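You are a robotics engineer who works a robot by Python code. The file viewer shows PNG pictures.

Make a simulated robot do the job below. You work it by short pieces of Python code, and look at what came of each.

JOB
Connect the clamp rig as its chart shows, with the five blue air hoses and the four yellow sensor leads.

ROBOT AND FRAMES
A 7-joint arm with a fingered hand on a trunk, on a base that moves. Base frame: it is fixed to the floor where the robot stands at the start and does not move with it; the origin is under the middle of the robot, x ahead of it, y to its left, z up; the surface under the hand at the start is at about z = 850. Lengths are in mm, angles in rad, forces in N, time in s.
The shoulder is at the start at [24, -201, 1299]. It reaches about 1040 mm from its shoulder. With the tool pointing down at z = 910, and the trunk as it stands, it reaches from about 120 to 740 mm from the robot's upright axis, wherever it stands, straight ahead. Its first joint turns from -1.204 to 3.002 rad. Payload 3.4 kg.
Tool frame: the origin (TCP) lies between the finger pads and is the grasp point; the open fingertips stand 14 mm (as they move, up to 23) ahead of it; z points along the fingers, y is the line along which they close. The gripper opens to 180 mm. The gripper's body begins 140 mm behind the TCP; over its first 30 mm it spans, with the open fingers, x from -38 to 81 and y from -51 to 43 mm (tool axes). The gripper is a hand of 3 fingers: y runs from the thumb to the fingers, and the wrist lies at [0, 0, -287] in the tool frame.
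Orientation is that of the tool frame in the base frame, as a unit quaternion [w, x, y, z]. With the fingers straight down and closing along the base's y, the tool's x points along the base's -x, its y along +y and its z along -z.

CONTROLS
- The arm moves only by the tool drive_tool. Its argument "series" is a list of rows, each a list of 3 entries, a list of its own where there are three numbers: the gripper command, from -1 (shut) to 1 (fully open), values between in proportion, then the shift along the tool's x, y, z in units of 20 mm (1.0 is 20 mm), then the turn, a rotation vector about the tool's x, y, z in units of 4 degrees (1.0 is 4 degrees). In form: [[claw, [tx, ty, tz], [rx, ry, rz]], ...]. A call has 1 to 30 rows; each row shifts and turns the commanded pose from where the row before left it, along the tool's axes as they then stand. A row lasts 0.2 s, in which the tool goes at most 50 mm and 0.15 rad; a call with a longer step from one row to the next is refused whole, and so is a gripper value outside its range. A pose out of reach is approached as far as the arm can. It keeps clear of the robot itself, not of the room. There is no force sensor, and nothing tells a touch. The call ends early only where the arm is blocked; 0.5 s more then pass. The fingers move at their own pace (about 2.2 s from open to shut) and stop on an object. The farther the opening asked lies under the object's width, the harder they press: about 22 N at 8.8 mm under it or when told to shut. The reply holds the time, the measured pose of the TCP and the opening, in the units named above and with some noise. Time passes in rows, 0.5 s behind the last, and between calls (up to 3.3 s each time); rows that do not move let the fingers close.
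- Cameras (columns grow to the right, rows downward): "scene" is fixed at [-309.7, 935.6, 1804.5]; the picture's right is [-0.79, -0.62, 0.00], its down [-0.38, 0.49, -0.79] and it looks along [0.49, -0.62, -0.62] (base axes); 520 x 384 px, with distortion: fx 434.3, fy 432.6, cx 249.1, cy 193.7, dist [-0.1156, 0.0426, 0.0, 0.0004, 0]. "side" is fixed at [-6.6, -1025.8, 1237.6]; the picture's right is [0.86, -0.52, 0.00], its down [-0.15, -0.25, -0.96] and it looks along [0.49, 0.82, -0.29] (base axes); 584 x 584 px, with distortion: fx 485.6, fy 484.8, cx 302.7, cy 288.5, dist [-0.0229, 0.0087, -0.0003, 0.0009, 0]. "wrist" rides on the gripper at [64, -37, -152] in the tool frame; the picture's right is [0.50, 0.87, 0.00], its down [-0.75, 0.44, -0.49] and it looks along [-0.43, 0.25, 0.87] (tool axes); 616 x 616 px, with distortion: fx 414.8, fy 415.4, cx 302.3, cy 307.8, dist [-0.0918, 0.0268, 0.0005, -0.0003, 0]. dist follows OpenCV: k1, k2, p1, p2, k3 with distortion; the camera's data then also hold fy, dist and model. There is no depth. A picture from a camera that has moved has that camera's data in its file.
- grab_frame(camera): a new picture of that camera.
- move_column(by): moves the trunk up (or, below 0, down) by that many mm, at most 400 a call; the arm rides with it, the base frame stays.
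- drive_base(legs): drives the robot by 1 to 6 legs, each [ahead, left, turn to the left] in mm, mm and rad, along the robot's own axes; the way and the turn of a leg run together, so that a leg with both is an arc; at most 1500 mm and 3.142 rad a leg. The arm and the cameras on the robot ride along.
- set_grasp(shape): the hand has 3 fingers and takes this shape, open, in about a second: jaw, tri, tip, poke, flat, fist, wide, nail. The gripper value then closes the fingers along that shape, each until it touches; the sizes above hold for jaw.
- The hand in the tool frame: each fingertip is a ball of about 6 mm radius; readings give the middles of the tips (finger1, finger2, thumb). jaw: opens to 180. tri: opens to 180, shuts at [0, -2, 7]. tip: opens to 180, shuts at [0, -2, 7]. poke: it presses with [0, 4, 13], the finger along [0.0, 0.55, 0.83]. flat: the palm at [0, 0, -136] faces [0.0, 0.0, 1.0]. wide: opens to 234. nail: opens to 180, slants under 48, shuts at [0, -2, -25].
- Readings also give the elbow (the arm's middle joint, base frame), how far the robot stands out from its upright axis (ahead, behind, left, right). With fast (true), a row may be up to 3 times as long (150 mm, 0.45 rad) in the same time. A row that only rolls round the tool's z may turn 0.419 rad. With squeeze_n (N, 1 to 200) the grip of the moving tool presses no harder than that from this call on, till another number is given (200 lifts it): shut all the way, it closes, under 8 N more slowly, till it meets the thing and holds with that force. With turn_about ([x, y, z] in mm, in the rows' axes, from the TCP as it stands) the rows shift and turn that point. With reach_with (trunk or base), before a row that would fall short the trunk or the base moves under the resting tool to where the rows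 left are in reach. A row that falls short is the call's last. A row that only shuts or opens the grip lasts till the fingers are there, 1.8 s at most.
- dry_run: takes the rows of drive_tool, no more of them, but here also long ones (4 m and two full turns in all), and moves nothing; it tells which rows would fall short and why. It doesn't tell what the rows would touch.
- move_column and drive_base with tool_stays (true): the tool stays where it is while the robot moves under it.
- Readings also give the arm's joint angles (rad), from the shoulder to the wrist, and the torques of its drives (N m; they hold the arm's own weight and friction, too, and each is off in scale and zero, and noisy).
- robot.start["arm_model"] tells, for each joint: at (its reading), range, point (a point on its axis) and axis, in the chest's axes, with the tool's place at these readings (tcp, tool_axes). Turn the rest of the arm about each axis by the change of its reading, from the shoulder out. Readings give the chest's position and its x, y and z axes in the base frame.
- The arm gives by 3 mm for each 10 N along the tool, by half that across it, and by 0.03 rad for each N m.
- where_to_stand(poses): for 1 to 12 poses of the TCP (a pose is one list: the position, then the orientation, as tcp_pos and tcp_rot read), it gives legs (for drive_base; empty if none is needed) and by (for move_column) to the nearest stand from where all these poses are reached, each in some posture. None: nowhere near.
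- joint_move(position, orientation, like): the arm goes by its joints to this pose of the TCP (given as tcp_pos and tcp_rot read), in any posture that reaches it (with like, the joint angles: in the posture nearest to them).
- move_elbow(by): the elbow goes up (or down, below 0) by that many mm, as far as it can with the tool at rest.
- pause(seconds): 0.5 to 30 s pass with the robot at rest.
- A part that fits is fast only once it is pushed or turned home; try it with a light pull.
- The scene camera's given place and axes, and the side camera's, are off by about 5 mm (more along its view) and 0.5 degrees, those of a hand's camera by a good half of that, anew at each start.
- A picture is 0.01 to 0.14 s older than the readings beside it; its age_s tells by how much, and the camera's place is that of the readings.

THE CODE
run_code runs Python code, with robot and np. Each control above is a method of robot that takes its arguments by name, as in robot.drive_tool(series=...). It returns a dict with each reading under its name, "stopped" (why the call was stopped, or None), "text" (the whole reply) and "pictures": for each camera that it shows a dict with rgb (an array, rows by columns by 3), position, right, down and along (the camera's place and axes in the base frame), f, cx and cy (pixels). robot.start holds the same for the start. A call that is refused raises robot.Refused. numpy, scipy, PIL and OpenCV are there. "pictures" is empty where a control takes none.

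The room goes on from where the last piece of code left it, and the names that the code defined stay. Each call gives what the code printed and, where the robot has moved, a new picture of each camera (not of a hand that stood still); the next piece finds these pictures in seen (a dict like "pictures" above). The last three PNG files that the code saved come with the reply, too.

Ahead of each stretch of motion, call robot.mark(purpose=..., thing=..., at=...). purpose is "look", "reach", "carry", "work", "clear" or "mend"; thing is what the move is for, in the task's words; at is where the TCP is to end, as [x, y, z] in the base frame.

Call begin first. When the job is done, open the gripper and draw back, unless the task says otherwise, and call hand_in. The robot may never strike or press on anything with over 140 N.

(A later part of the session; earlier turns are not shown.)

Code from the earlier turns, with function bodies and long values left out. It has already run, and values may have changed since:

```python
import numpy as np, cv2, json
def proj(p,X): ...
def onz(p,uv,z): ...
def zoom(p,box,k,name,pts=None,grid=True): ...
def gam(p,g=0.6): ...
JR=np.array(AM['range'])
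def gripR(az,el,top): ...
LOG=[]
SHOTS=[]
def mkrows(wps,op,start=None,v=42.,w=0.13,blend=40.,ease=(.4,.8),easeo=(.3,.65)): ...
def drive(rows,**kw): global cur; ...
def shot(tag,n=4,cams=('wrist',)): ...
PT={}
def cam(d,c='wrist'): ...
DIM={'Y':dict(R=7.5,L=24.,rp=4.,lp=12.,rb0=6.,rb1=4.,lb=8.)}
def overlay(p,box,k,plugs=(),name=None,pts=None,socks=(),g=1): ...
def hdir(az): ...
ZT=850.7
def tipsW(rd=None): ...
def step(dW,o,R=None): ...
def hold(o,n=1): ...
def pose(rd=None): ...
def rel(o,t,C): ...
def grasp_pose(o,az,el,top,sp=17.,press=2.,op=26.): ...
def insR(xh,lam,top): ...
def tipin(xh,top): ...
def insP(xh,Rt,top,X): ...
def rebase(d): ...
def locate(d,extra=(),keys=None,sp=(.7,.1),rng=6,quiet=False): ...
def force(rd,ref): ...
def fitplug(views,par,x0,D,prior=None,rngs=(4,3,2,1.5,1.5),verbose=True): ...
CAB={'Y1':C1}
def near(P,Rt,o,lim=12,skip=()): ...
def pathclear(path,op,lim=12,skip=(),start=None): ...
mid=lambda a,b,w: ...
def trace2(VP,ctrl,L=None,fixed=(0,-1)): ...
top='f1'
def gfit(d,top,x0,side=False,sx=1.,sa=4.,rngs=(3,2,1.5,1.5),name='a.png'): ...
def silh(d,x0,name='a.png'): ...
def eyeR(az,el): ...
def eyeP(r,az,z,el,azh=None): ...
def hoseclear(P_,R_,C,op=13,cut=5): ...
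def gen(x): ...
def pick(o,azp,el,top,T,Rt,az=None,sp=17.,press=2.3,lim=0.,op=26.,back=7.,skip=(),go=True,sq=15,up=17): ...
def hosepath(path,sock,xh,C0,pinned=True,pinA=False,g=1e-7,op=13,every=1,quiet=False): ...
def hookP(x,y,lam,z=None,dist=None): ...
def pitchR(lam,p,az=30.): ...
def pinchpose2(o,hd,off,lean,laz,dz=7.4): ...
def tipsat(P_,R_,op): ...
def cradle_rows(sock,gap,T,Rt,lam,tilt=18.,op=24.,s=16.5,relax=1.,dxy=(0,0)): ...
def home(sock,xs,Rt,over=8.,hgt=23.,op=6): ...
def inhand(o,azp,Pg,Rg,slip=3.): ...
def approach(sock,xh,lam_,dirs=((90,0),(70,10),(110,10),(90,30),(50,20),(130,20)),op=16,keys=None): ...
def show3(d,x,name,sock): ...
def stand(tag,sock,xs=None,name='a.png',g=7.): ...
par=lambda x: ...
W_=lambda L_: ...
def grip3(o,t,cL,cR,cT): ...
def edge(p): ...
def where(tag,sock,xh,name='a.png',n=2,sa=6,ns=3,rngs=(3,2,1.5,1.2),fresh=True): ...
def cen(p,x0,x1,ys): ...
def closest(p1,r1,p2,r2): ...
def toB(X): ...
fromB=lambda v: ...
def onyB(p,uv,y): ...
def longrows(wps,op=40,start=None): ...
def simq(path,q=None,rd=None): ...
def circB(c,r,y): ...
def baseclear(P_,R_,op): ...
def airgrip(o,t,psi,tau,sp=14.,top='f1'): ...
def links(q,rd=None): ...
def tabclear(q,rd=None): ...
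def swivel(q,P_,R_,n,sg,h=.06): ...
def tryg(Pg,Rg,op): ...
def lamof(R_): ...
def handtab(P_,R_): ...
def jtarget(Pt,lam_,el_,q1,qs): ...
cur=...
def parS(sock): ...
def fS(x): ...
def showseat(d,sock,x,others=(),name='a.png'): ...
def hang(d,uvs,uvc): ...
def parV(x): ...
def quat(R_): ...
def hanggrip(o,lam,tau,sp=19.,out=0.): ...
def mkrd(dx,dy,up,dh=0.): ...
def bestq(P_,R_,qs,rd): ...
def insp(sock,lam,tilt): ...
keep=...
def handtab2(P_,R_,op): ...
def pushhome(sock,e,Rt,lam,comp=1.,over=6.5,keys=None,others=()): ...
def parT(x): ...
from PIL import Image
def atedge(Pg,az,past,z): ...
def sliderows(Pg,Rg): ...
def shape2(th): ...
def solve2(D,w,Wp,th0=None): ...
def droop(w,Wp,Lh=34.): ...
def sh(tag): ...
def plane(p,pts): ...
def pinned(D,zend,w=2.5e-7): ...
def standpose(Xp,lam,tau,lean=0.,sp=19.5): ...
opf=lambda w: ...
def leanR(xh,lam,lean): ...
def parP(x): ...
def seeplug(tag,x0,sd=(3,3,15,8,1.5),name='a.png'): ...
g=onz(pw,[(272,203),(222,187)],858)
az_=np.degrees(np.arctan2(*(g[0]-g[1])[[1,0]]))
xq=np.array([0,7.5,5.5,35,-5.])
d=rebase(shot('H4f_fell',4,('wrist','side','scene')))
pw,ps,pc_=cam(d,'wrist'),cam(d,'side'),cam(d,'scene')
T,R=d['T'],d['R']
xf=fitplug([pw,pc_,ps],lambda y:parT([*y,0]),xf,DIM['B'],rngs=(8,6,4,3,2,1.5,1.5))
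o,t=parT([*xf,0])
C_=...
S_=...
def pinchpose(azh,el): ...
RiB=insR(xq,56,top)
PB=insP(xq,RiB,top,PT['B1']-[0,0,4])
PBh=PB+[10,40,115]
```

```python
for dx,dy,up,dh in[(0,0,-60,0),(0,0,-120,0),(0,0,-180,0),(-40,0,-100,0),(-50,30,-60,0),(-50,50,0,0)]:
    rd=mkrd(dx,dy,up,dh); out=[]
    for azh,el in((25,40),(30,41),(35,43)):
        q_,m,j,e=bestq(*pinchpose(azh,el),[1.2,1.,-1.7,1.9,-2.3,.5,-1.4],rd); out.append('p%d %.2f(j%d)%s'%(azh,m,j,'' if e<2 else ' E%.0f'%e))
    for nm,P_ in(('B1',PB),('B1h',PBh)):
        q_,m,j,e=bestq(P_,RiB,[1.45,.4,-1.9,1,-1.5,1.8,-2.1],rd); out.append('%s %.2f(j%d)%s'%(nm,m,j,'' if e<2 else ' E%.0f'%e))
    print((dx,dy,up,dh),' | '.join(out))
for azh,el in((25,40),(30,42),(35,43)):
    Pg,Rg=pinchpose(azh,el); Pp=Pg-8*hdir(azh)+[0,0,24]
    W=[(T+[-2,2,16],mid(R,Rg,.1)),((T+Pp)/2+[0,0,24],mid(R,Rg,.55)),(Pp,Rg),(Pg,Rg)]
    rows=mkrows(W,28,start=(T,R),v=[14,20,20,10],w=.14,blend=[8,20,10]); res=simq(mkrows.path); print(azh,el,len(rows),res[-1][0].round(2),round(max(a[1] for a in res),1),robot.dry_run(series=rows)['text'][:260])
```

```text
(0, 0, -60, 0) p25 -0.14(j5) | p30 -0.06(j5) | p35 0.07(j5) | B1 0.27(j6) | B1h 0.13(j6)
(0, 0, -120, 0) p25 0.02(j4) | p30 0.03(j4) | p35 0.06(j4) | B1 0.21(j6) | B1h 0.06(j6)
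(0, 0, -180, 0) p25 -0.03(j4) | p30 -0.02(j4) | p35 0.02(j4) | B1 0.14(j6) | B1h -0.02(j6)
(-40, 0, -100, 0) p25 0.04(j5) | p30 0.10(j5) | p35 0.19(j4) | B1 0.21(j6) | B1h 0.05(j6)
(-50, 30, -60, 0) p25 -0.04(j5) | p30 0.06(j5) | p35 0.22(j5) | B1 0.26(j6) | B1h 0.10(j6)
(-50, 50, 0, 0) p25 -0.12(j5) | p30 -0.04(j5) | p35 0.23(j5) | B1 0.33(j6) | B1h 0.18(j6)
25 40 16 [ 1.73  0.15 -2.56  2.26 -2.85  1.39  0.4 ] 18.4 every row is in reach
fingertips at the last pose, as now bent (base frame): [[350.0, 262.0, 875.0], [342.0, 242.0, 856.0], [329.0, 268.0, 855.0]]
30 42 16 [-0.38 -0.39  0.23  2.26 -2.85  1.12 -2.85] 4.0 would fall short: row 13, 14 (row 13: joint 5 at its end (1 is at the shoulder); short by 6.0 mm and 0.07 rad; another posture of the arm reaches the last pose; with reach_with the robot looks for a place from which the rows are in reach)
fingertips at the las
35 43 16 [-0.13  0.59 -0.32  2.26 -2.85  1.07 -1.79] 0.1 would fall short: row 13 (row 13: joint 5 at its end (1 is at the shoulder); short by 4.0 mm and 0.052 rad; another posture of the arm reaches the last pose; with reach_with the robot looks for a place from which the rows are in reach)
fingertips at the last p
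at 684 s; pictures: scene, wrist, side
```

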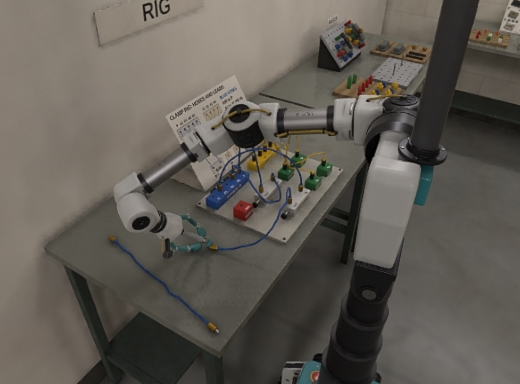

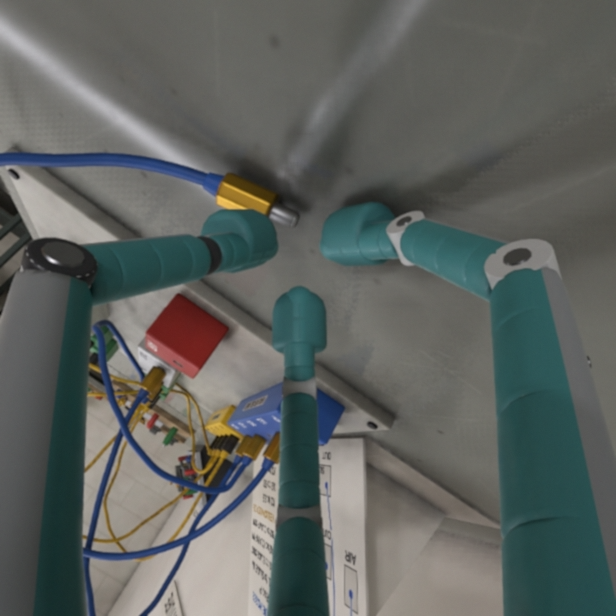

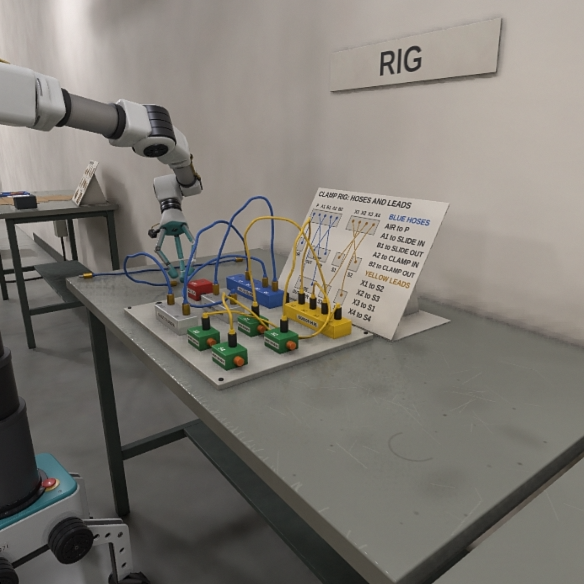

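```python
Ru=gripR(52,88,top); Pu=np.array([398.,222,935])
rows=mkrows([(T+[0,0,18],mid(R,Ru,.2)),(Pu,Ru)],30,start=(T,R),v=[12,22],w=.14,blend=10); print(len(rows),pathclear(mkrows.path,30,25))
dr=robot.dry_run(series=rows)['text']; print(dr)
if 'every row is in reach' in dr:
    robot.mark(purpose="mend",thing="far plug of the fourth blue air hose, which toppled on the table",at=[338,254,866]); r=drive(rows)
    if not r['stopped']:
        h_=cur['robot x, y, heading'][2]; dx,dy=-58,52; keep(robot.drive_base(legs=[[dx*np.cos(h_)+dy*np.sin(h_),-dx*np.sin(h_)+dy*np.cos(h_),0]])); print(cur['robot x, y, heading'])
        T,R=pose()
        for azh,el in((35,42),(33,41)):
            Pg,Rg=pinchpose(azh,el); Pp=Pg-6*hdir(azh)+[0,0,20]
            rows=mkrows([(Pp,Rg),(Pg,Rg)],28,start=(T,R),v=[20,10],w=.14,blend=8); res=simq(mkrows.path); print(azh,el,len(rows),res[-1][0].round(2),res[-1][2].round(),round(max(a[1] for a in res),1),pathclear(mkrows.path,28,20),robot.dry_run(series=rows)['text'][:200])
```

```text
8 {'table': (7.8, 'f1d', 0)}
every row is in reach
fingertips at the last pose, as now bent (base frame): [[408.0, 236.0, 929.0], [404.0, 208.0, 928.0], [381.0, 225.0, 928.0]]
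t 686.3 stopped None tcp [397.2, 221.3, 934.8] [-0.001, 0.756, 0.654, 0.018] open 30.0 tips [[20.1, 10.7, 7.8], [-18.4, 11.0, 6.5], [0.1, -21.8, 8.3]]
   q [1.602, 0.71, -1.876, 1.656, -1.597, 1.248, -1.775] tq [21.56, 0.58, 9.97, 1.68, 0.6, -0.19, 0.11] elbow [300.4, -114.6, 1329.9] chest [-130.8, 206.5, 1329.3]
t 688.0 stopped None tcp [340.2, 276.2, 935.3] [0.0, 0.756, 0.654, 0.017] open 30.0 tips [[20.1, 10.7, 7.8], [-18.4, 11.0, 6.5], [0.1, -21.8, 8.3]]
   q [1.602, 0.709, -1.876, 1.655, -1.597, 1.25, -1.775] tq [21.81, 1.29, 9.74, 1.32, 0.65, -0.19, 0.09] elbow [239.6, -60.3, 1327.9] chest [-188.4, 260.6, 1330.2]
[-194.5, 259.6, 0.272]
35 42 10 [ 0.6   1.1  -1.14  2.16 -2.85  0.83 -1.1 ] [  90. -203. 1173.] 0.0 {'~H4': (9.6, 'thd', 8), 'table': (-2.4, 'f2d', 9)} every row is in reach
fingertips at the last pose, as now bent (base frame): [[352.0, 265.0, 878.0], [345.0, 238.0, 855.0], [324.0, 269.0, 853.0]]
33 41 10 [ 0.29  1.02 -0.8   2.17 -2.85  0.87 -1.25] [  48. -202. 1127.] 0.0 {'~H4': (7.6, 'palm', 9), 'table': (-2.4, 'f2d', 9)} every row is in reach
fingertips at the last pose, as now bent (base frame): [[352.0, 264.0, 879.0], [345.0, 237.0, 854.0], [325.0, 269.0, 853.0]]
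at 688 s; pictures: scene, wrist, side
```

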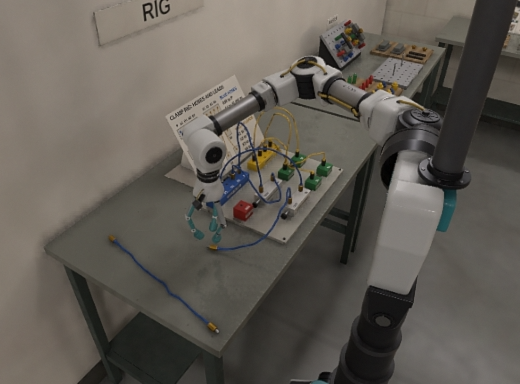

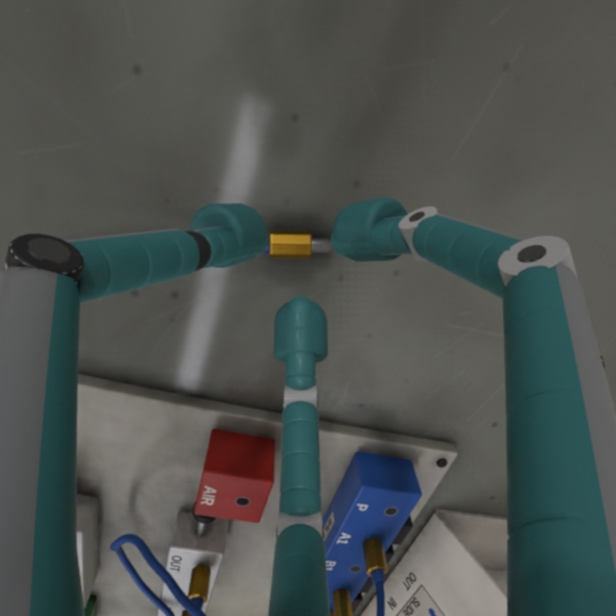

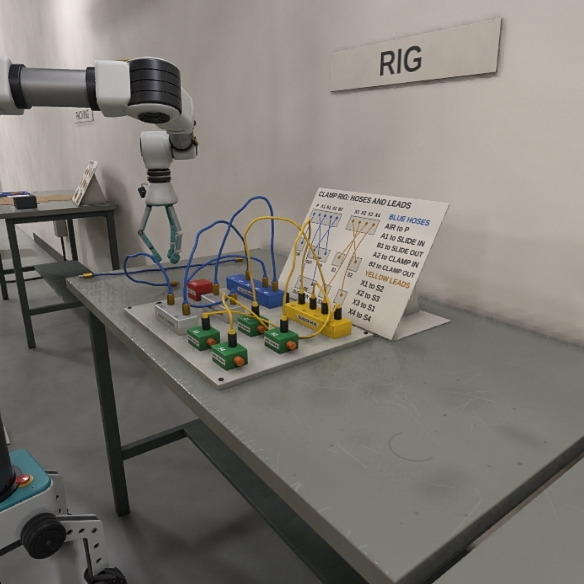

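```python
d=rebase(shot('H4f_above',3,('wrist',))); T,R,pw=locate(d)
xf=fitplug([pw],lambda y:parT([*y,0]),xf,DIM['B'],rngs=(6,4,3,2,1.5,1.5)); o,t=parT([*xf,0]); o[2]=858.2
Pg,Rg=pinchpose(35,42); Pp=Pg-3*hdir(35)+[0,0,15]
rows=mkrows([(Pp+[-2,-1,14],mid(R,Rg,.85)),(Pp,Rg)],29,start=(T,R),v=[20,10],w=.12,blend=8); dr=robot.dry_run(series=rows)['text']; print(dr)
if 'every row is in reach' in dr:
    robot.mark(purpose="reach",thing="far plug of the fourth blue air hose",at=Pg.tolist())
    drive(rows+hold(29,1))
    d=rebase(shot('H4f_pre3',3,('wrist','scene'))); pw=cam(d,'wrist')
    xf=fitplug([pw],lambda y:parT([*y,0]),xf,DIM['B'],rngs=(6,4,3,2,1.5,1.5)); o,t=parT([*xf,0]); overlay(pw,(220,195,350,325),7,[(o,t,DIM['B'])],'a.png',g=.7); o[2]=858.2
    rel(o,t,d['T']+np.array(cur['fingertips'])@d['R'].T); print(d['T'],Pp)
```

```text
Traceback (most recent call last):
  File "code473", line 1, in <module>
    d=rebase(shot('H4f_above',3,('wrist',))); T,R,pw=locate(d)
                                                     ~~~~~~^^^
  File "code31", line 7, in locate
    r=least_squares(f,np.zeros(6),loss='soft_l1',f_scale=2); pc=adj(p,r.x); tcm=tcam(CAL['wrist'])
                                                                                ~~~~^^^^^^^^^^^^^^
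  File "code10", line 13, in tcam
    q=dict(A['wrist']); q['position']=CPn; q['right'],q['down'],q['along']=CRn.T; return adj(q,x)
           ~^^^^^^^^^
IndexError: only integers, slices (`:`), ellipsis (`...`), numpy.newaxis (`None`) and integer or boolean arrays are valid indices
at 688 s; pictures: none, as the robot has not moved
```

```python
import types,dis,builtins
def gnames(co):
    s={i.argval for i in dis.get_instructions(co) if i.opname=='LOAD_GLOBAL'}
    for c in co.co_consts:
        if isinstance(c,types.CodeType): s|=gnames(c)
    return s
seen_=set(); todo="pose,drive,keep,mkrows,longrows,step,hold,shot,rebase,cam,locate,where,lower,pushhome,showseat,airgrip,handtab2,tabclear,simq,bestq,mkrd,force,fitplug,look,pregrasp,pick,gfit,near,pathclear,trace2,overlay,zoom,seat,hanggrip,onz,ray,closest,boxat,gam,circ".split(','); data={}
while todo:
    n=todo.pop()
    if n in seen_: continue
    seen_.add(n); v=globals().get(n,None)
    if isinstance(v,types.FunctionType) and v.__code__.co_filename.startswith('code'): todo+=list(gnames(v.__code__))
    elif n in globals() and not callable(v) and not isinstance(v,types.ModuleType): data[n]=(type(v).__name__,getattr(v,'shape',None) if not isinstance(v,(int,float,str)) else v)
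print(data)
A={'wrist':SHOTS[0].get('raw',SHOTS[0]['wrist'])}; print({k:v for k,v in A['wrist'].items() if k not in('rgb',) and not isinstance(v,np.ndarray)})
```

```text
{'TH': ('ndarray', (28,)), 'G': ('dict', None), 'top': ('str', 'f1'), 'PT': ('dict', None), 'DIM': ('dict', None), 'KIND': ('str', 'B'), 'CAL': ('dict', None), 'ZT': ('float', 850.7), 'cur': ('dict', None), 'CHL': ('float64', np.float64(299.8350379792196)), 'CHu': ('ndarray', (3,)), 'RR_': ('ndarray', (3, 3)), 'USED': ('set', None), 'CHW': ('int', 417), 'CH0': ('ndarray', (3,)), 'CAB': ('dict', None), 'CHv': ('ndarray', (3,)), 'BX': ('dict', None), 'LY': ('dict', None), 'robot': ('Robot', <function Robot.__getattr__.<locals>.call at 0x7f68933cd120>), 'CRn': ('ndarray', (3, 3)), 'CPn': ('ndarray', (3,)), 'A': ('ndarray', (241, 6)), 'LOG': ('list', None), 'OP': ('int', 10), 'SHOTS': ('list', None), 'q0': ('ndarray', (7,)), 'TR0': ('ndarray', (3, 3)), 'TP0': ('ndarray', (3,)), 'JA': ('ndarray', (7, 3)), 'JP': ('ndarray', (7, 3)), 'JR': ('ndarray', (7, 2)), 'E0': ('ndarray', (2,)), 'En': ('ndarray', (2,)), 'SOCK': ('list', None)}
{'f': 414.8, 'cx': 302.3, 'cy': 307.8, 'fy': 415.4, 'model': 'radial', 'age_s': 0.025}
at 688 s; pictures: none, as the robot has not moved
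```

```python
d=SHOTS[-1]; T,R,pw=locate(d); print(T,d['T'])
xf=fitplug([pw],lambda y:parT([*y,0]),xf,DIM['B'],rngs=(6,4,3,2,1.5,1.5)); o,t=parT([*xf,0]); o[2]=858.2
Pg,Rg=pinchpose(35,42); Pp=Pg-3*hdir(35)+[0,0,15]
rows=mkrows([(Pp+[-2,-1,14],mid(R,Rg,.85)),(Pp,Rg)],29,start=(T,R),v=[20,10],w=.12,blend=8); dr=robot.dry_run(series=rows)['text']; print(dr)
if 'every row is in reach' in dr:
    robot.mark(purpose="reach",thing="far plug of the fourth blue air hose",at=Pg.tolist())
    drive(rows+hold(29,1))
    d=rebase(shot('H4f_pre3',3,('wrist','scene'))); pw=cam(d,'wrist')
    xf=fitplug([pw],lambda y:parT([*y,0]),xf,DIM['B'],rngs=(6,4,3,2,1.5,1.5)); o,t=parT([*xf,0]); overlay(pw,(220,195,350,325),7,[(o,t,DIM['B'])],'a.png',g=.7); o[2]=858.2
    rel(o,t,d['T']+np.array(cur['fingertips'])@d['R'].T); print(d['T'],Pp)
```

```text
locate ['AIR', 'P', 'B1'] shift [ 0.22 -0.82  0.32] turn [-0.02 -0.   -0.06] res [[0.0, 0.1], [-0.2, 0.1], [0.2, -0.2]]
[339.93 274.94 935.42] [339.72 275.76 935.1 ]
fit [353.83 262.6   20.49] n [78] med 0.06 sd [0.12 0.19 0.75]
every row is in reach
fingertips at the last pose, as now bent (base frame): [[350.0, 266.0, 893.0], [344.0, 239.0, 869.0], [322.0, 270.0, 868.0]]
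t 691.5 stopped None tcp [333.8, 255.2, 880.4] [-0.018, 0.769, 0.491, 0.407] open 28.6 tips [[18.5, 10.1, 7.5], [-18.3, 10.2, 6.4], [0.1, -20.5, 7.6]]
   q [0.845, 1.103, -1.377, 2.21, -2.862, 0.881, -0.976] tq [13.07, 7.61, 7.72, 5.95, 0.14, -0.3, 0.12] elbow [117.3, -202.9, 1199.1] chest [-189.1, 257.7, 1329.0]
fit [351.94 262.84  18.54] n [115] med 0.14 sd [0.14 0.11 0.38]
   s -1.2 side -4.9 up 33.0 dist 33.3
   s -17.1 side -21.6 up 4.3 dist 22.0
   s -26.1 side 11.8 up 13.5 dist 17.9
[333.59 254.91 880.54] [334.31 254.44 881.44]
at 691 s; pictures: scene, wrist, side, a.png
```

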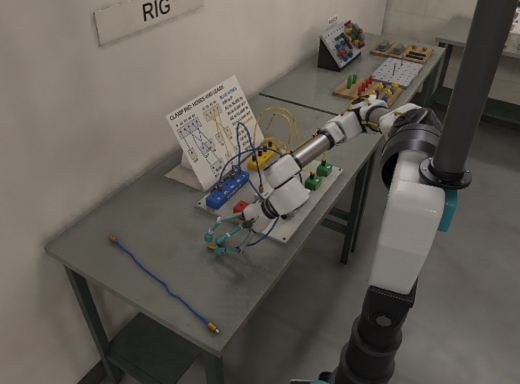

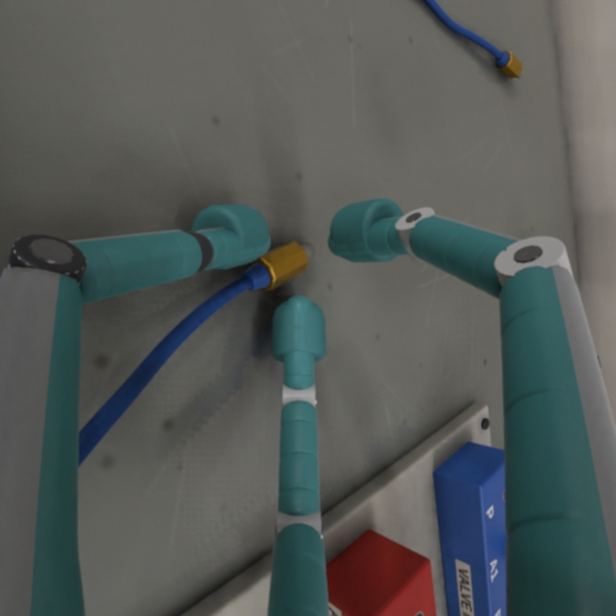

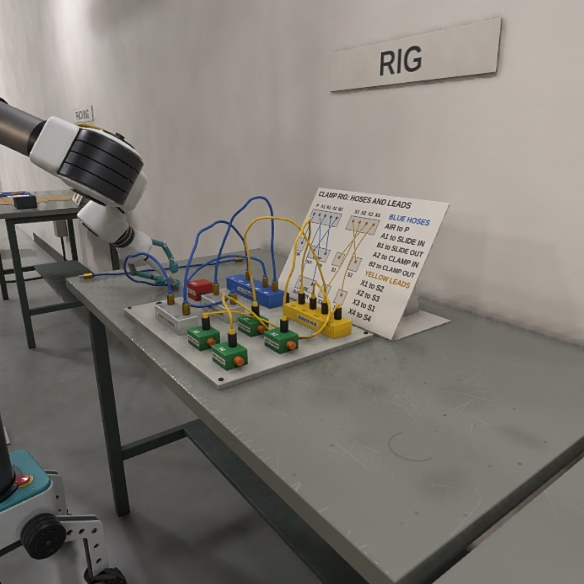

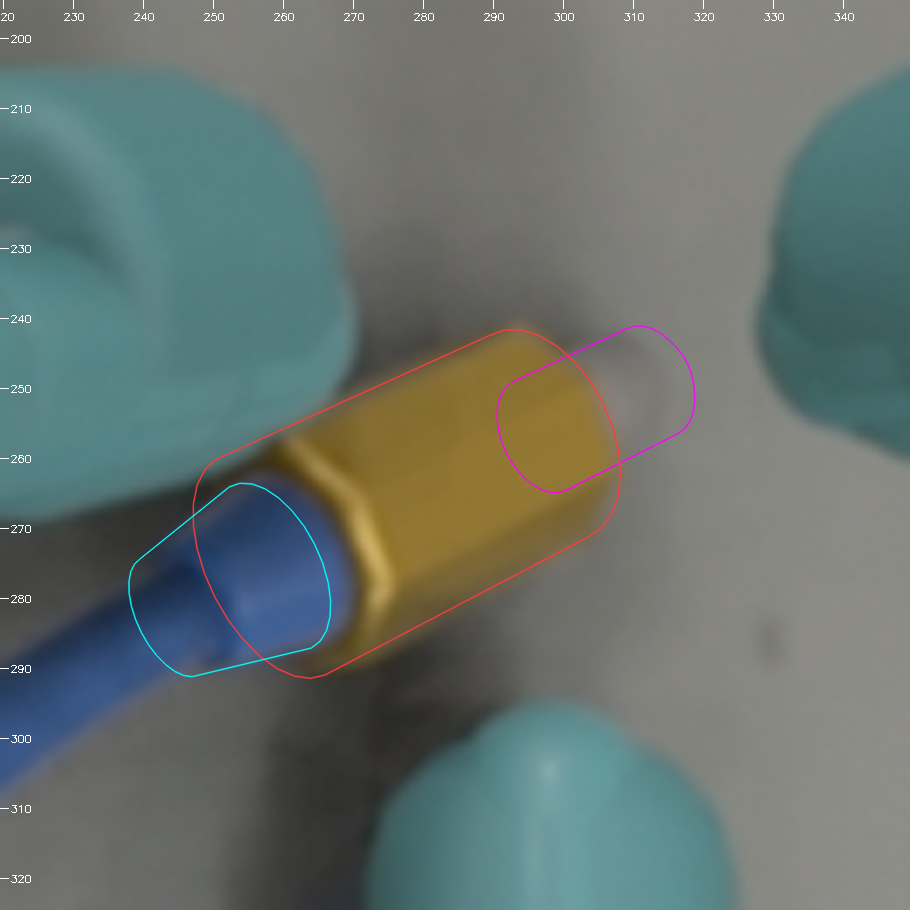

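```python
d=rebase(shot('H4f_pre3b',5,('wrist','scene','side'))); pw,pc_,ps=cam(d,'wrist'),cam(d,'scene'),cam(d,'side')
xp4=fitplug([pw],parT,[352,262,15,-14],DIM['B'],rngs=(4,3,2,1.5,1.5)); xp4=fitplug([pw,pc_],parT,xp4,DIM['B'],rngs=(2,1.5,1.5)); o,t=parT(xp4)
a=overlay(pw,(220,215,340,320),7,[(o,t,DIM['B'])],g=.7); b=overlay(pc_,(200,236,226,260),30,[(o,t,DIM['B'])],g=.65); Image.fromarray(np.hstack([a[:720],b[:720]])).save('a.png')
overlay(ps,(150,268,190,298),24,[(o,t,DIM['B'])],'b.png',g=.7)
rel(o,t,d['T']+np.array(cur['fingertips'])@d['R'].T)
pa=sh('H4f_above')['pc']; print(fitplug([pa],parT,xp4,DIM['B'],rngs=(4,3,2,1.5,1.5)))
```

```text
fit [350.9  262.54  17.1   -8.65] n [132] med 0.16 sd [0.19 0.11 0.35 0.68]
fit [350.91 262.53  17.09  -8.67] n [132, 15] med 0.18 sd [0.19 0.11 0.35 0.67]
   s -5.3 side -4.7 up 33.2 dist 33.6
   s -17.0 side -21.5 up 2.6 dist 21.7
   s -26.6 side 12.2 up 10.0 dist 15.8
fit [352.63 262.07  15.59 -11.61] n [77] med 0.04 sd [0.32 0.22 1.24 2.54]
[352.63 262.07  15.59 -11.61]
at 691 s; pictures: a.png, b.png
```

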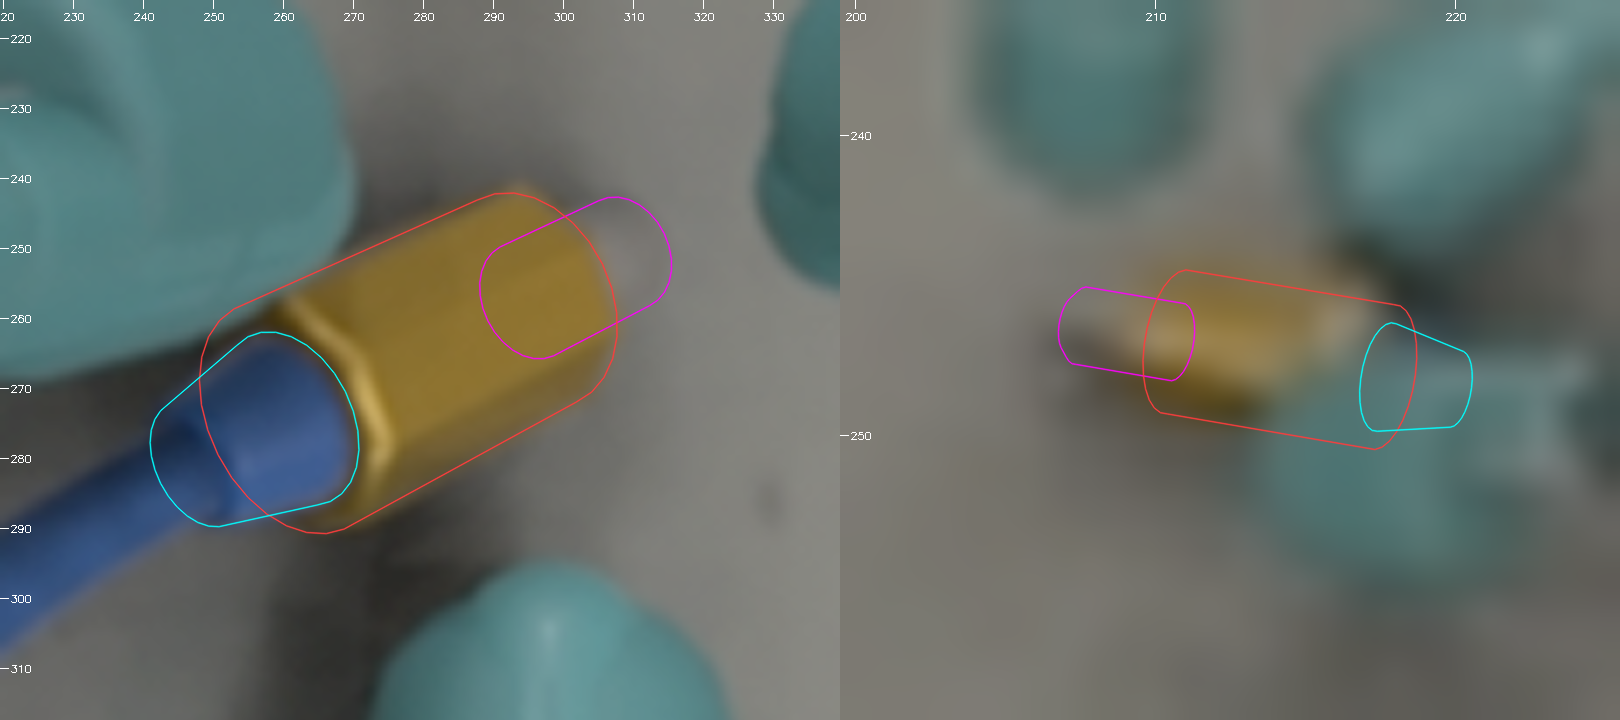

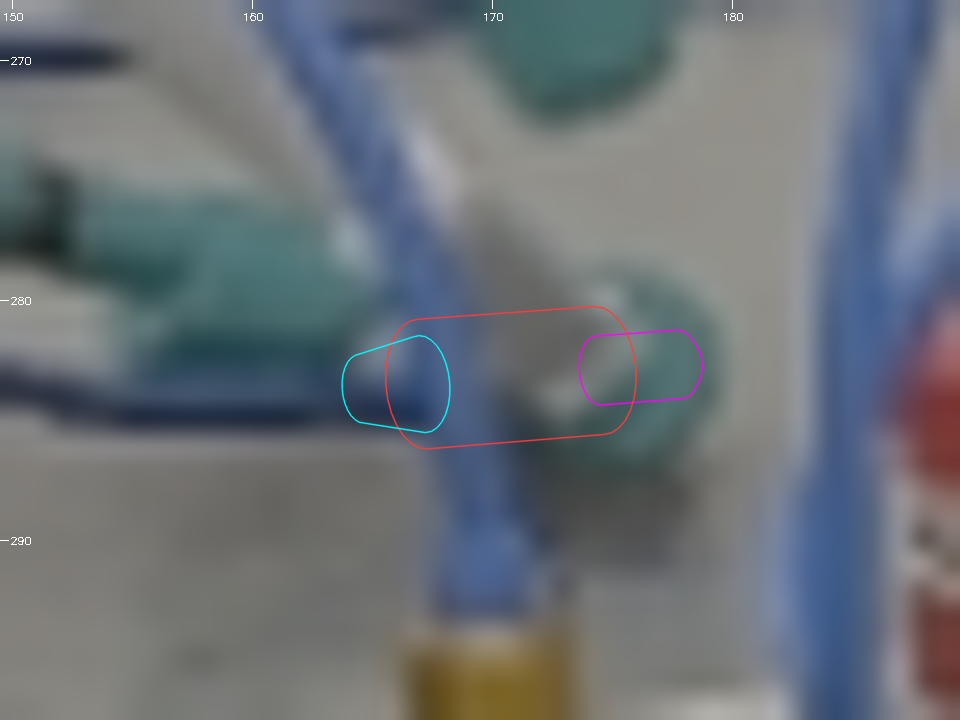

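```python
x0=np.r_[o,17,-10]; xg=fitplug([pw,pc_],par,x0,DIM['B'],prior=lambda y:(y-x0)/[5,5,5,10,15],rngs=(3,2,1.5,1.5)); xg2=fitplug([pw,pa,pc_],par,xg,DIM['B'],rngs=(3,2,1.5,1.5))
dA=sh('H4f_above'); ims=[]
for pit in(0,-9,-16):
    x_=fitplug([pw],lambda y:parT([*y,pit]),xp4[:3],DIM['B'],rngs=(3,2,1.5,1.5)); P0=parT([*x_,pit]); x2=fitplug([pa],lambda y:parT([*y,pit]),xp4[:3],DIM['B'],rngs=(3,2,1.5,1.5))
    ims.append(np.vstack([overlay(pw,(232,232,322,298),7,[(*P0,DIM['B'])],g=.7),overlay(pa,(260,225,340,265),8,[(*parT([*x2,pit]),DIM['B'])],g=.7)[:,:630],overlay(pc_,(203,240,224,254),30,[(*P0,DIM['B'])],g=.65)]))
Image.fromarray(np.hstack(ims)).save('a.png')
```

```text
fit [350.24 262.45 858.27  16.94  -8.97] n [132, 14] med 0.17 sd [0.86 0.14 0.92 0.37 0.77]
fit [347.79 261.88 861.1   15.8  -10.48] n [131, 57, 14] med 0.11 sd [0.39 0.1  0.42 0.33 0.6 ]
fit [351.92 262.83  18.55] n [114] med 0.10 sd [0.14 0.11 0.38]
fit [353.83 262.61  20.47] n [77] med 0.05 sd [0.12 0.19 0.77]
fit [350.98 262.56  17.12] n [132] med 0.17 sd [0.11 0.1  0.35]
fit [352.91 262.21  16.73] n [78] med 0.03 sd [0.11 0.18 0.74]
fit [350.2  262.38  16.53] n [118] med 0.15 sd [0.12 0.11 0.37]
fit [351.99 261.84  13.92] n [79] med 0.04 sd [0.11 0.18 0.73]
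at 691 s; pictures: a.png
```

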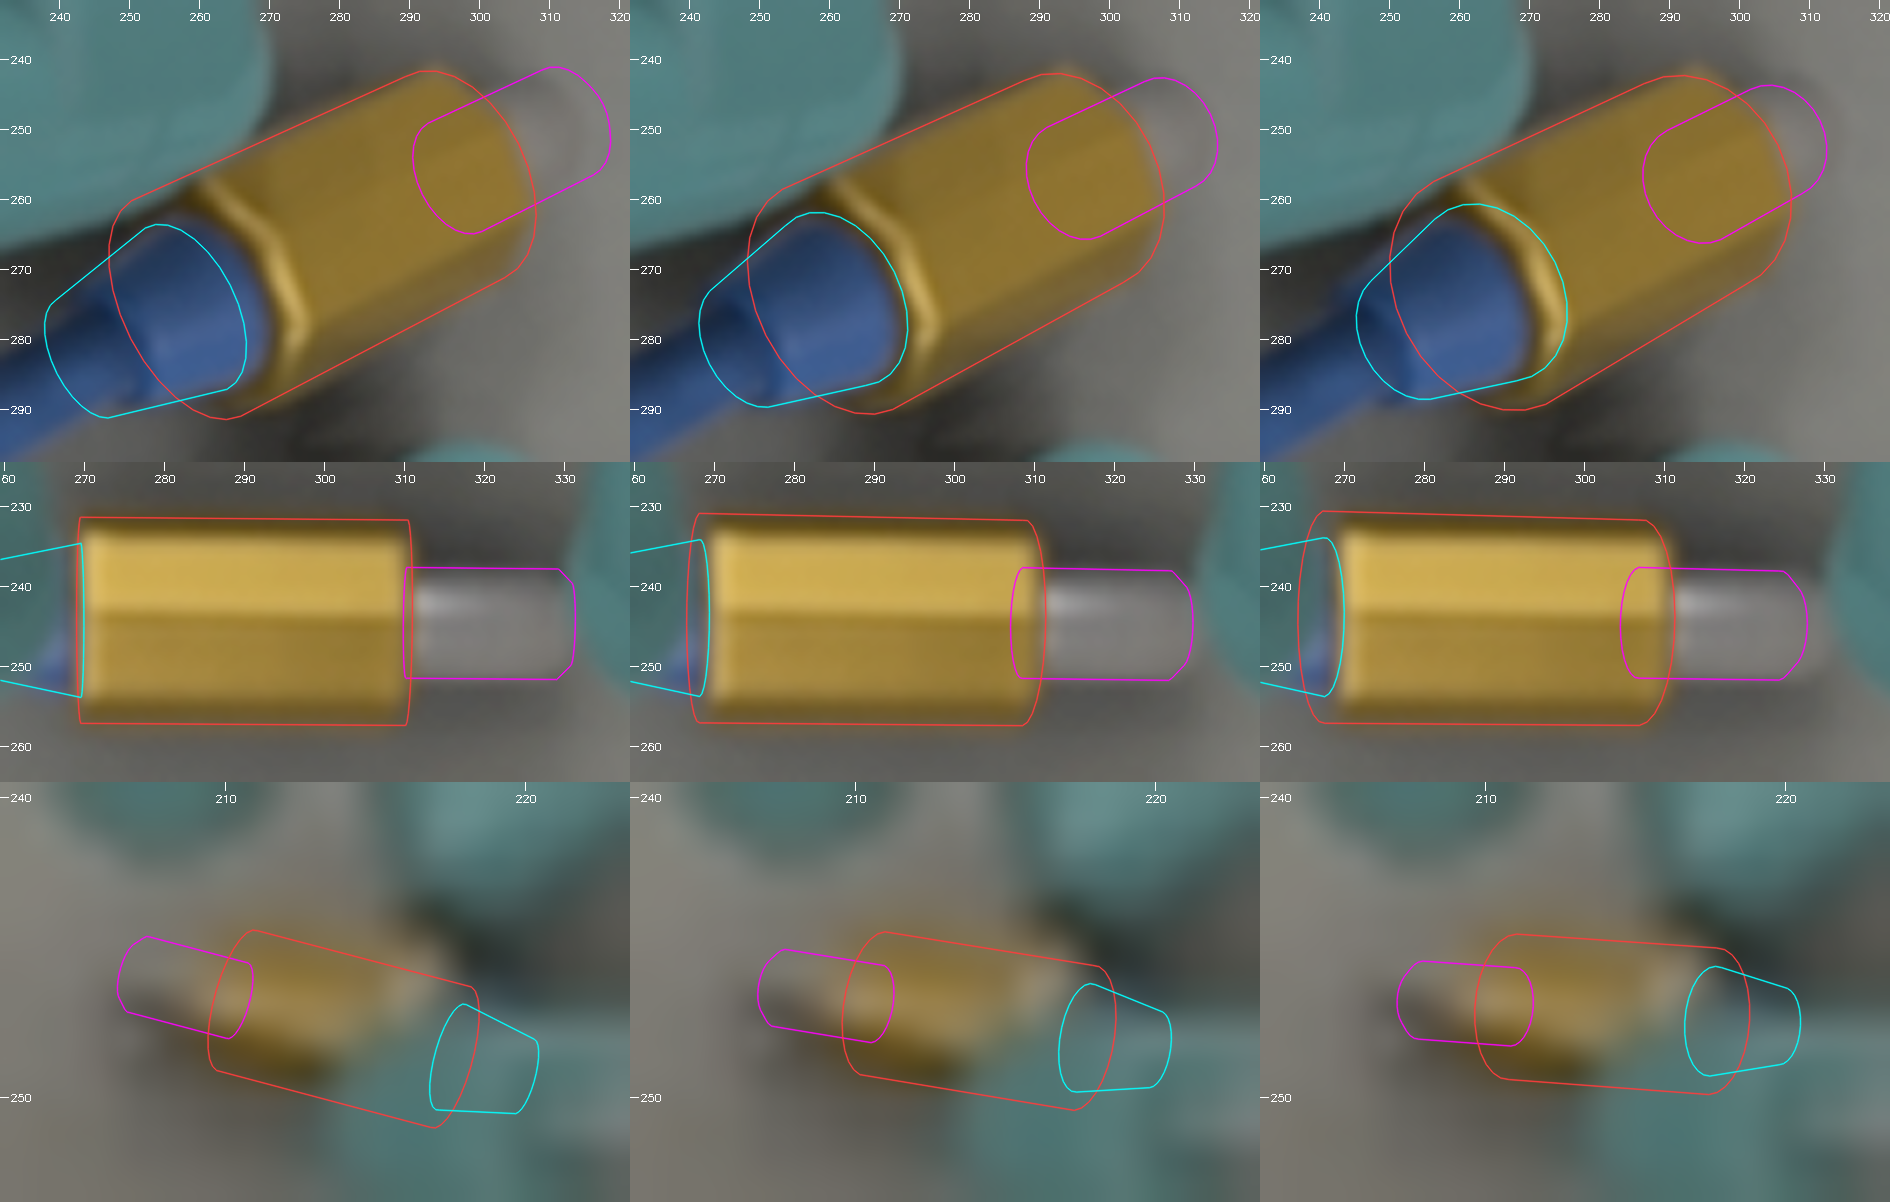

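```python
T,R=d['T'],d['R']; xf=np.array([351.8,262.8,18.8]); o,t=parT([*xf,0]); o[2]=858.2
def pinchpose(azh,el,sp=17.,press=1.2):
    oo=o-sp*hdir(xf[2])+sp*hdir(azh); return grasp_pose(oo,azh,el,top,sp=sp,press=press)
Pg,Rg=pinchpose(32,42)
rows=mkrows([(Pg+[0,0,7],Rg),(Pg,Rg)],27,start=(T,R),v=[5,4],w=.03,blend=2,ease=(),easeo=(.7,)); dr=robot.dry_run(series=rows+[step([0,0,-3],27,Rg)])['text']; print(len(rows),dr,Pg)
if 'every row is in reach' in dr:
    drive(rows+hold(27,1))
    d=rebase(shot('H4f_down3',3,('wrist',))); pw=cam(d,'wrist')
    xf2=fitplug([pw],lambda y:parT([*y,0]),xf,DIM['B'],rngs=(5,4,3,2,1.5,1.5)); o,t=parT([*xf2,0]); overlay(pw,(220,195,350,325),7,[(o,t,DIM['B'])],'a.png',g=.7)
    C=d['T']+np.array(cur['fingertips'])@d['R'].T; print(np.c_[(C-o)@t,(C-o)@hdir(xf2[2]+90),C[:,2]-ZT],force(cur,LOG[-2]))
```

```text
4 every row is in reach
fingertips at the last pose, as now bent (base frame): [[352.0, 267.0, 876.0], [344.0, 241.0, 853.0], [325.0, 272.0, 853.0]] [335.5  257.19 867.24]
t 692.6 stopped None tcp [335.2, 258.4, 869.2] [-0.009, 0.785, 0.467, 0.406] open 27.1 tips [[18.5, 10.1, 7.5], [-17.5, 9.9, 6.9], [0.5, -18.7, 6.5]]
   q [0.442, 1.016, -0.941, 2.187, -2.861, 0.949, -1.161] tq [10.01, 10.29, 6.86, 6.27, 0.15, -0.2, 0.09] elbow [72.0, -197.5, 1134.8] chest [-189.5, 257.8, 1329.3]
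fit [353.42 263.61  18.06] n [142] med 0.35 sd [0.15 0.11 0.36]
[[ -0.05   5.68  29.52]
 [-16.72 -16.55   6.63]
 [-24.12  16.39   8.06]] [ 1.86  1.86 -0.64]
at 693 s; pictures: scene, wrist, side, a.png
```

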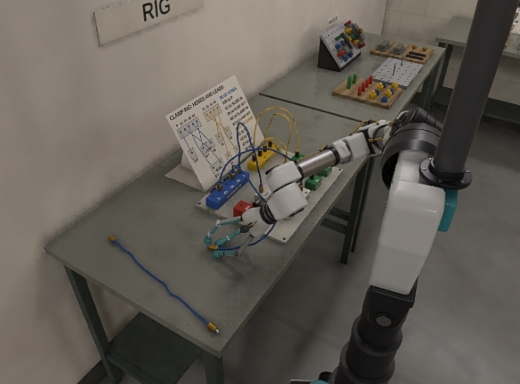

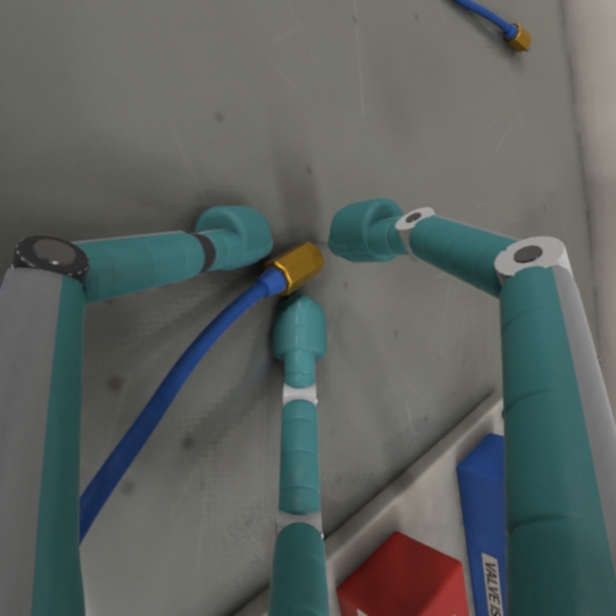

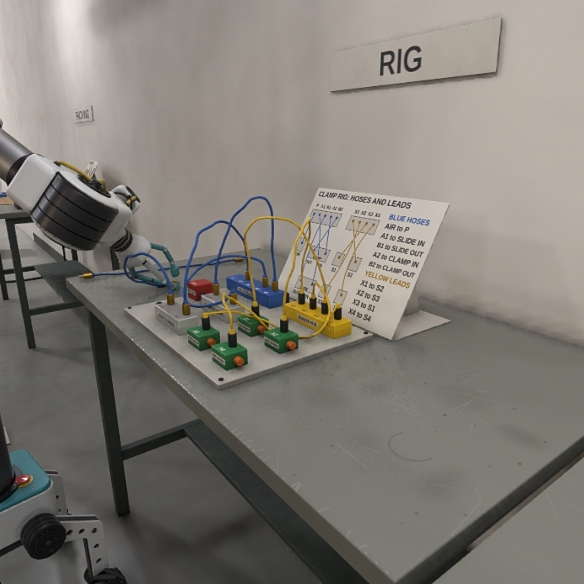

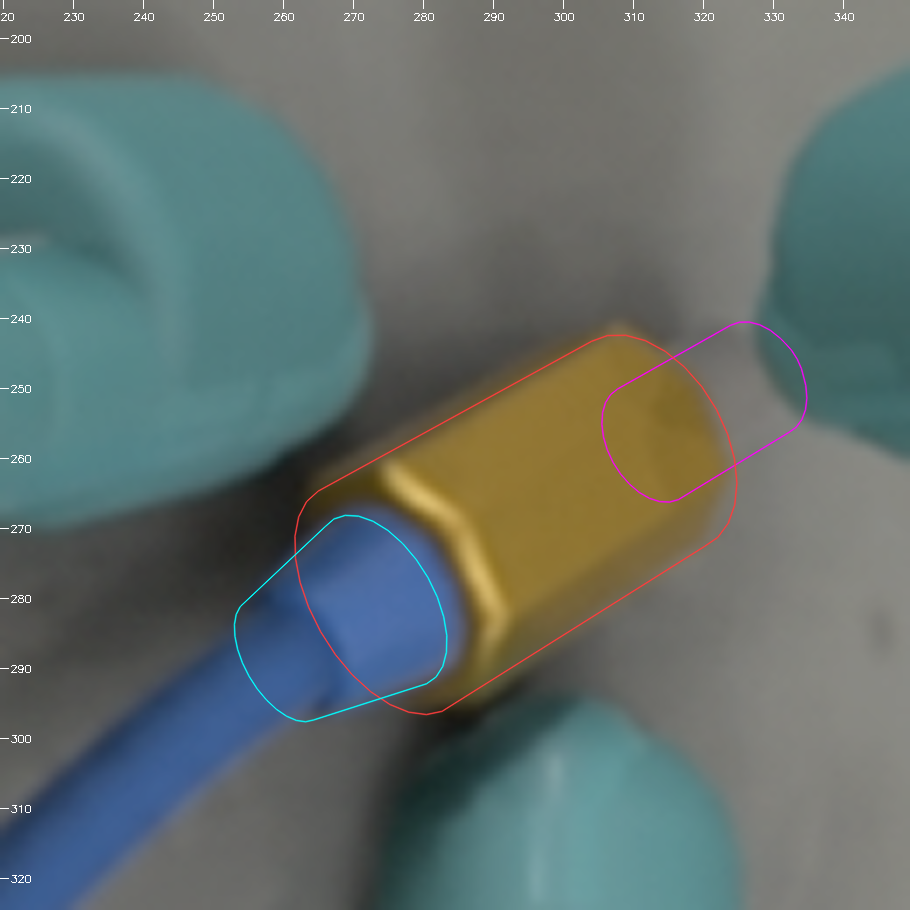

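```python
xp4=fitplug([pw],parT,[*xf2,-8],DIM['B'],rngs=(3,2,1.5,1.5)); o,t=parT(xp4); u=hdir(xp4[2]); print(np.c_[(C-o)@u,(C-o)@hdir(xp4[2]+90),C[:,2]-ZT])
R=d['R']; fw=float(np.clip(-17.5-((C[1:]-o)@u).mean(),0,3.5)); print(fw); OP=10
drive([step(u*fw*.7+[0,0,.3],27,R),step(u*fw*.3+[0,0,-.8],21,R),step([0,0,-1.0],21,R),step([0,0,-.5],OP,R)]+hold(OP,1),squeeze_n=10)
d=rebase(shot('H4f_pinch4',2,('wrist','side','scene'))); print(tipsW()[:,2]-ZT)
xh=gfit(d,'f1',[0,5.5,5.5,35,4],sa=8,rngs=(6,4,3,2,1.5,1.5))
```

```text
fit [352.38 263.44  16.78  -6.66] n [155] med 0.33 sd [0.2  0.13 0.37 0.65]
[[  0.86   5.54  29.52]
 [-15.3  -17.06   6.63]
 [-23.43  15.71   8.06]]
1.8674310263499692
t 694.0 stopped None tcp [337.1, 258.7, 867.4] [-0.008, 0.785, 0.468, 0.406] open 17.1 tips [[7.3, 5.5, 5.6], [-11.5, 7.7, 6.4], [0.0, -11.6, 5.8]]
   q [0.422, 1.005, -0.922, 2.176, -2.864, 0.946, -1.175] tq [10.13, 9.62, 6.76, 6.16, 0.21, -0.33, 0.14] elbow [70.7, -192.8, 1128.9] chest [-188.6, 258.3, 1330.2]
[19.63  7.77  8.51]
fit [ 0.11  4.16  4.96 33.51  8.47] n [70] med 0.34 sd [0.35 0.61 0.86 4.   1.53]
   s -9.1 side -0.9 up 10.6 dist 10.7
   s -15.1 side -11.9 up -3.6 dist 12.4
   s -18.7 side 10.1 up -0.9 dist 10.2
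tip [  4.38 -11.68  28.88]
at 694 s; pictures: scene, wrist, side, a.png
```

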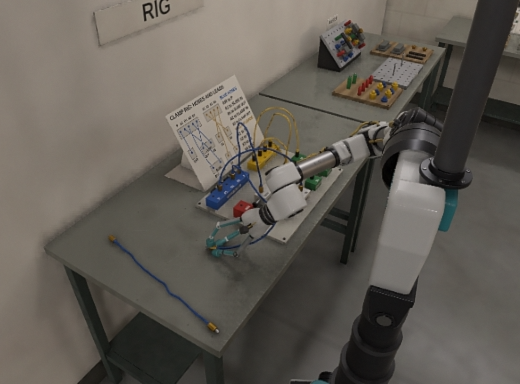

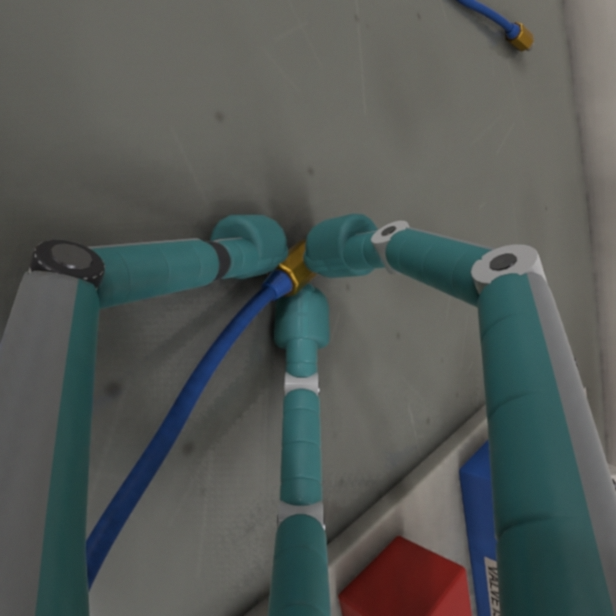

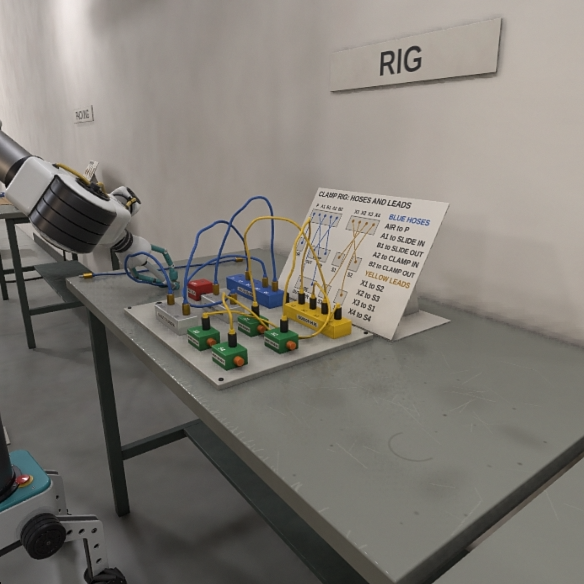

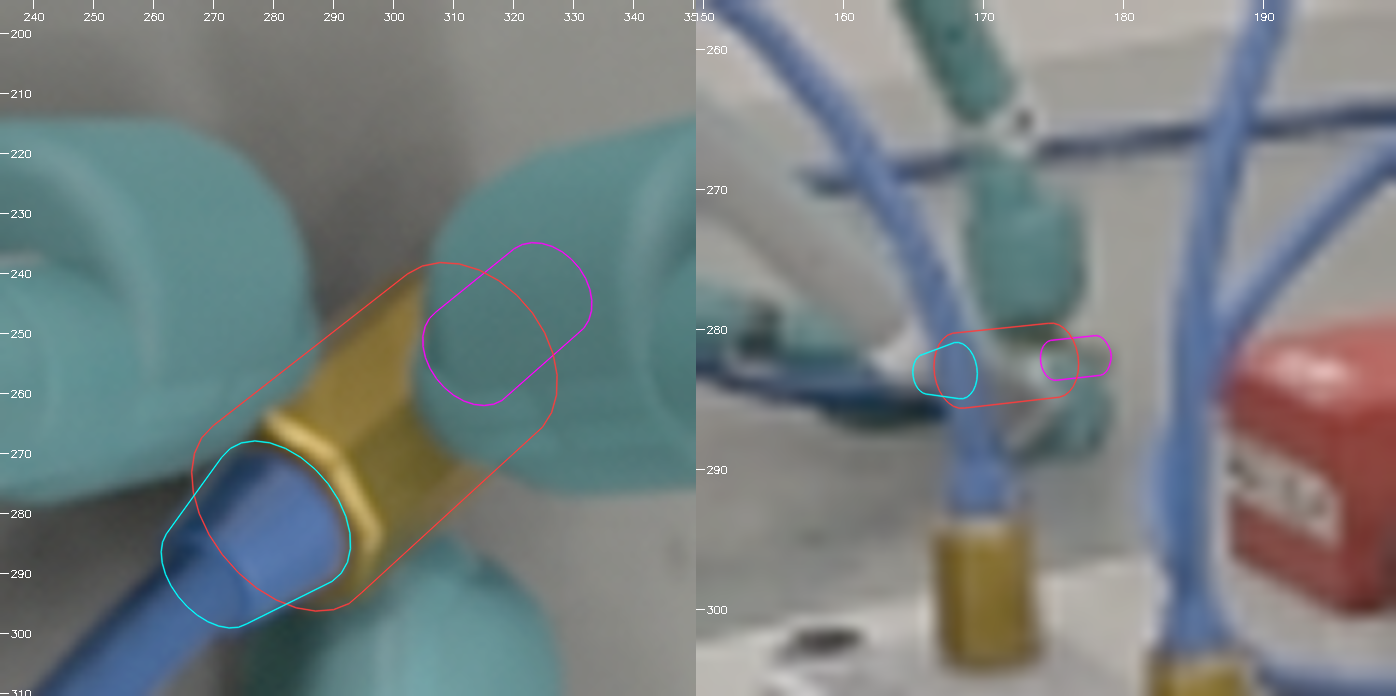

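```python
T,R=d['T'],d['R']; CAB.pop('H4',None); xq=xh.copy(); xq[3]=32; xq[4]=6
for lam in(44,50,56,62):
    Ri=insR(xq,lam,top); print(lam,[(H,[(k,v[0]) for k,v in near(insP(xq,Ri,top,PT['B1']+[0,0,H]),Ri,13,11,skip=('man',)).items()]) for H in(90,70,50,30,10,-4)])
Ri=insR(xq,56,top); X0=T+R@tipin(xq,top); B=PT['B1']
def wp(X,R_): return insP(xq,R_,top,X),R_
W=[(T+[0,0,14],mid(R,Ri,.05)),wp((420,215,930),mid(R,Ri,.5)),wp((492,125,990),mid(R,Ri,.92)),wp(B+[22,20,100],Ri),wp(B+[14,-6,60],Ri),wp(B+[2,-1,20],Ri)]
rows=mkrows(W,OP,start=(T,R),v=[10,26,28,24,18,14],w=.13,blend=[8,40,40,20,12],ease=(.5,),easeo=(.3,.7)); print(len(rows),pathclear(mkrows.path,13,20))
res=simq(mkrows.path); Q=np.array([a[0] for a in res]); print(round(max(a[1] for a in res),1),res[-1][0].round(2),np.minimum(Q-JR[:,0],JR[:,1]-Q).min(0).round(2),[a[2].round().tolist() for a in res[::4]])
print(min(np.linalg.norm(CAB['H3']-(P_+R_@tipin(xq,top)),axis=1).min() for P_,R_ in mkrows.path))
print(robot.dry_run(series=rows+[step([0,0,-30],OP,Ri)])['text'])
```

```text
44 [(90, []), (70, [('~H3', 3.9)]), (50, [('~H3', -4.7)]), (30, [('~H3', -8.3)]), (10, [('~H3', -5.5)]), (-4, [('~H3', -4.6)])]
50 [(90, []), (70, [('~H3', 2.8)]), (50, [('~H3', -5.7)]), (30, [('~H3', -7.1)]), (10, [('~H3', -5.4)]), (-4, [('~H3', -3.4)])]
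56 [(90, []), (70, [('~H3', 1.9)]), (50, [('~H3', -7.2)]), (30, [('~H3', -7.4)]), (10, [('~H3', -3.9)]), (-4, [('~H3', -1.9)])]
62 [(90, []), (70, [('~H3', 1.3)]), (50, [('~H3', -6.5)]), (30, [('~H3', -6.8)]), (10, [('~H3', -3.3), ('plugA1', 9.0)]), (-4, [('~H3', -0.6), ('plugA1', 7.8)])]
22 {'table': (3.7, 'f2d', 0), '~H3': (-7.9, 'thm', 20), '~H2': (17.4, 'f2d', 20), 'plugA1': (17.9, 'f1d', 21)}
5.9 [ 1.46  0.39 -1.93  0.27 -1.56  1.81 -2.97] [1.41 0.74 0.63 0.19 0.06 0.01 0.01] [[74.0, -196.0, 1139.0], [142.0, -163.0, 1178.0], [221.0, -70.0, 1221.0], [266.0, 55.0, 1299.0], [267.0, 66.0, 1305.0], [264.0, 64.0, 1278.0]]
35.26176751765077
would fall short: row 16 (row 16: joint 7 at its end (1 is at the shoulder); short by 18.0 mm and 0.017 rad; another posture of the arm reaches the last pose; with reach_with the robot looks for a place from which the rows are in reach)
fingertips at the last pose, as now bent (base frame): [[499.0, 35.0, 908.0], [502.0, 17.0, 914.0], [483.0, 29.0, 917.0]]
at 694 s; pictures: scene, wrist, side
```

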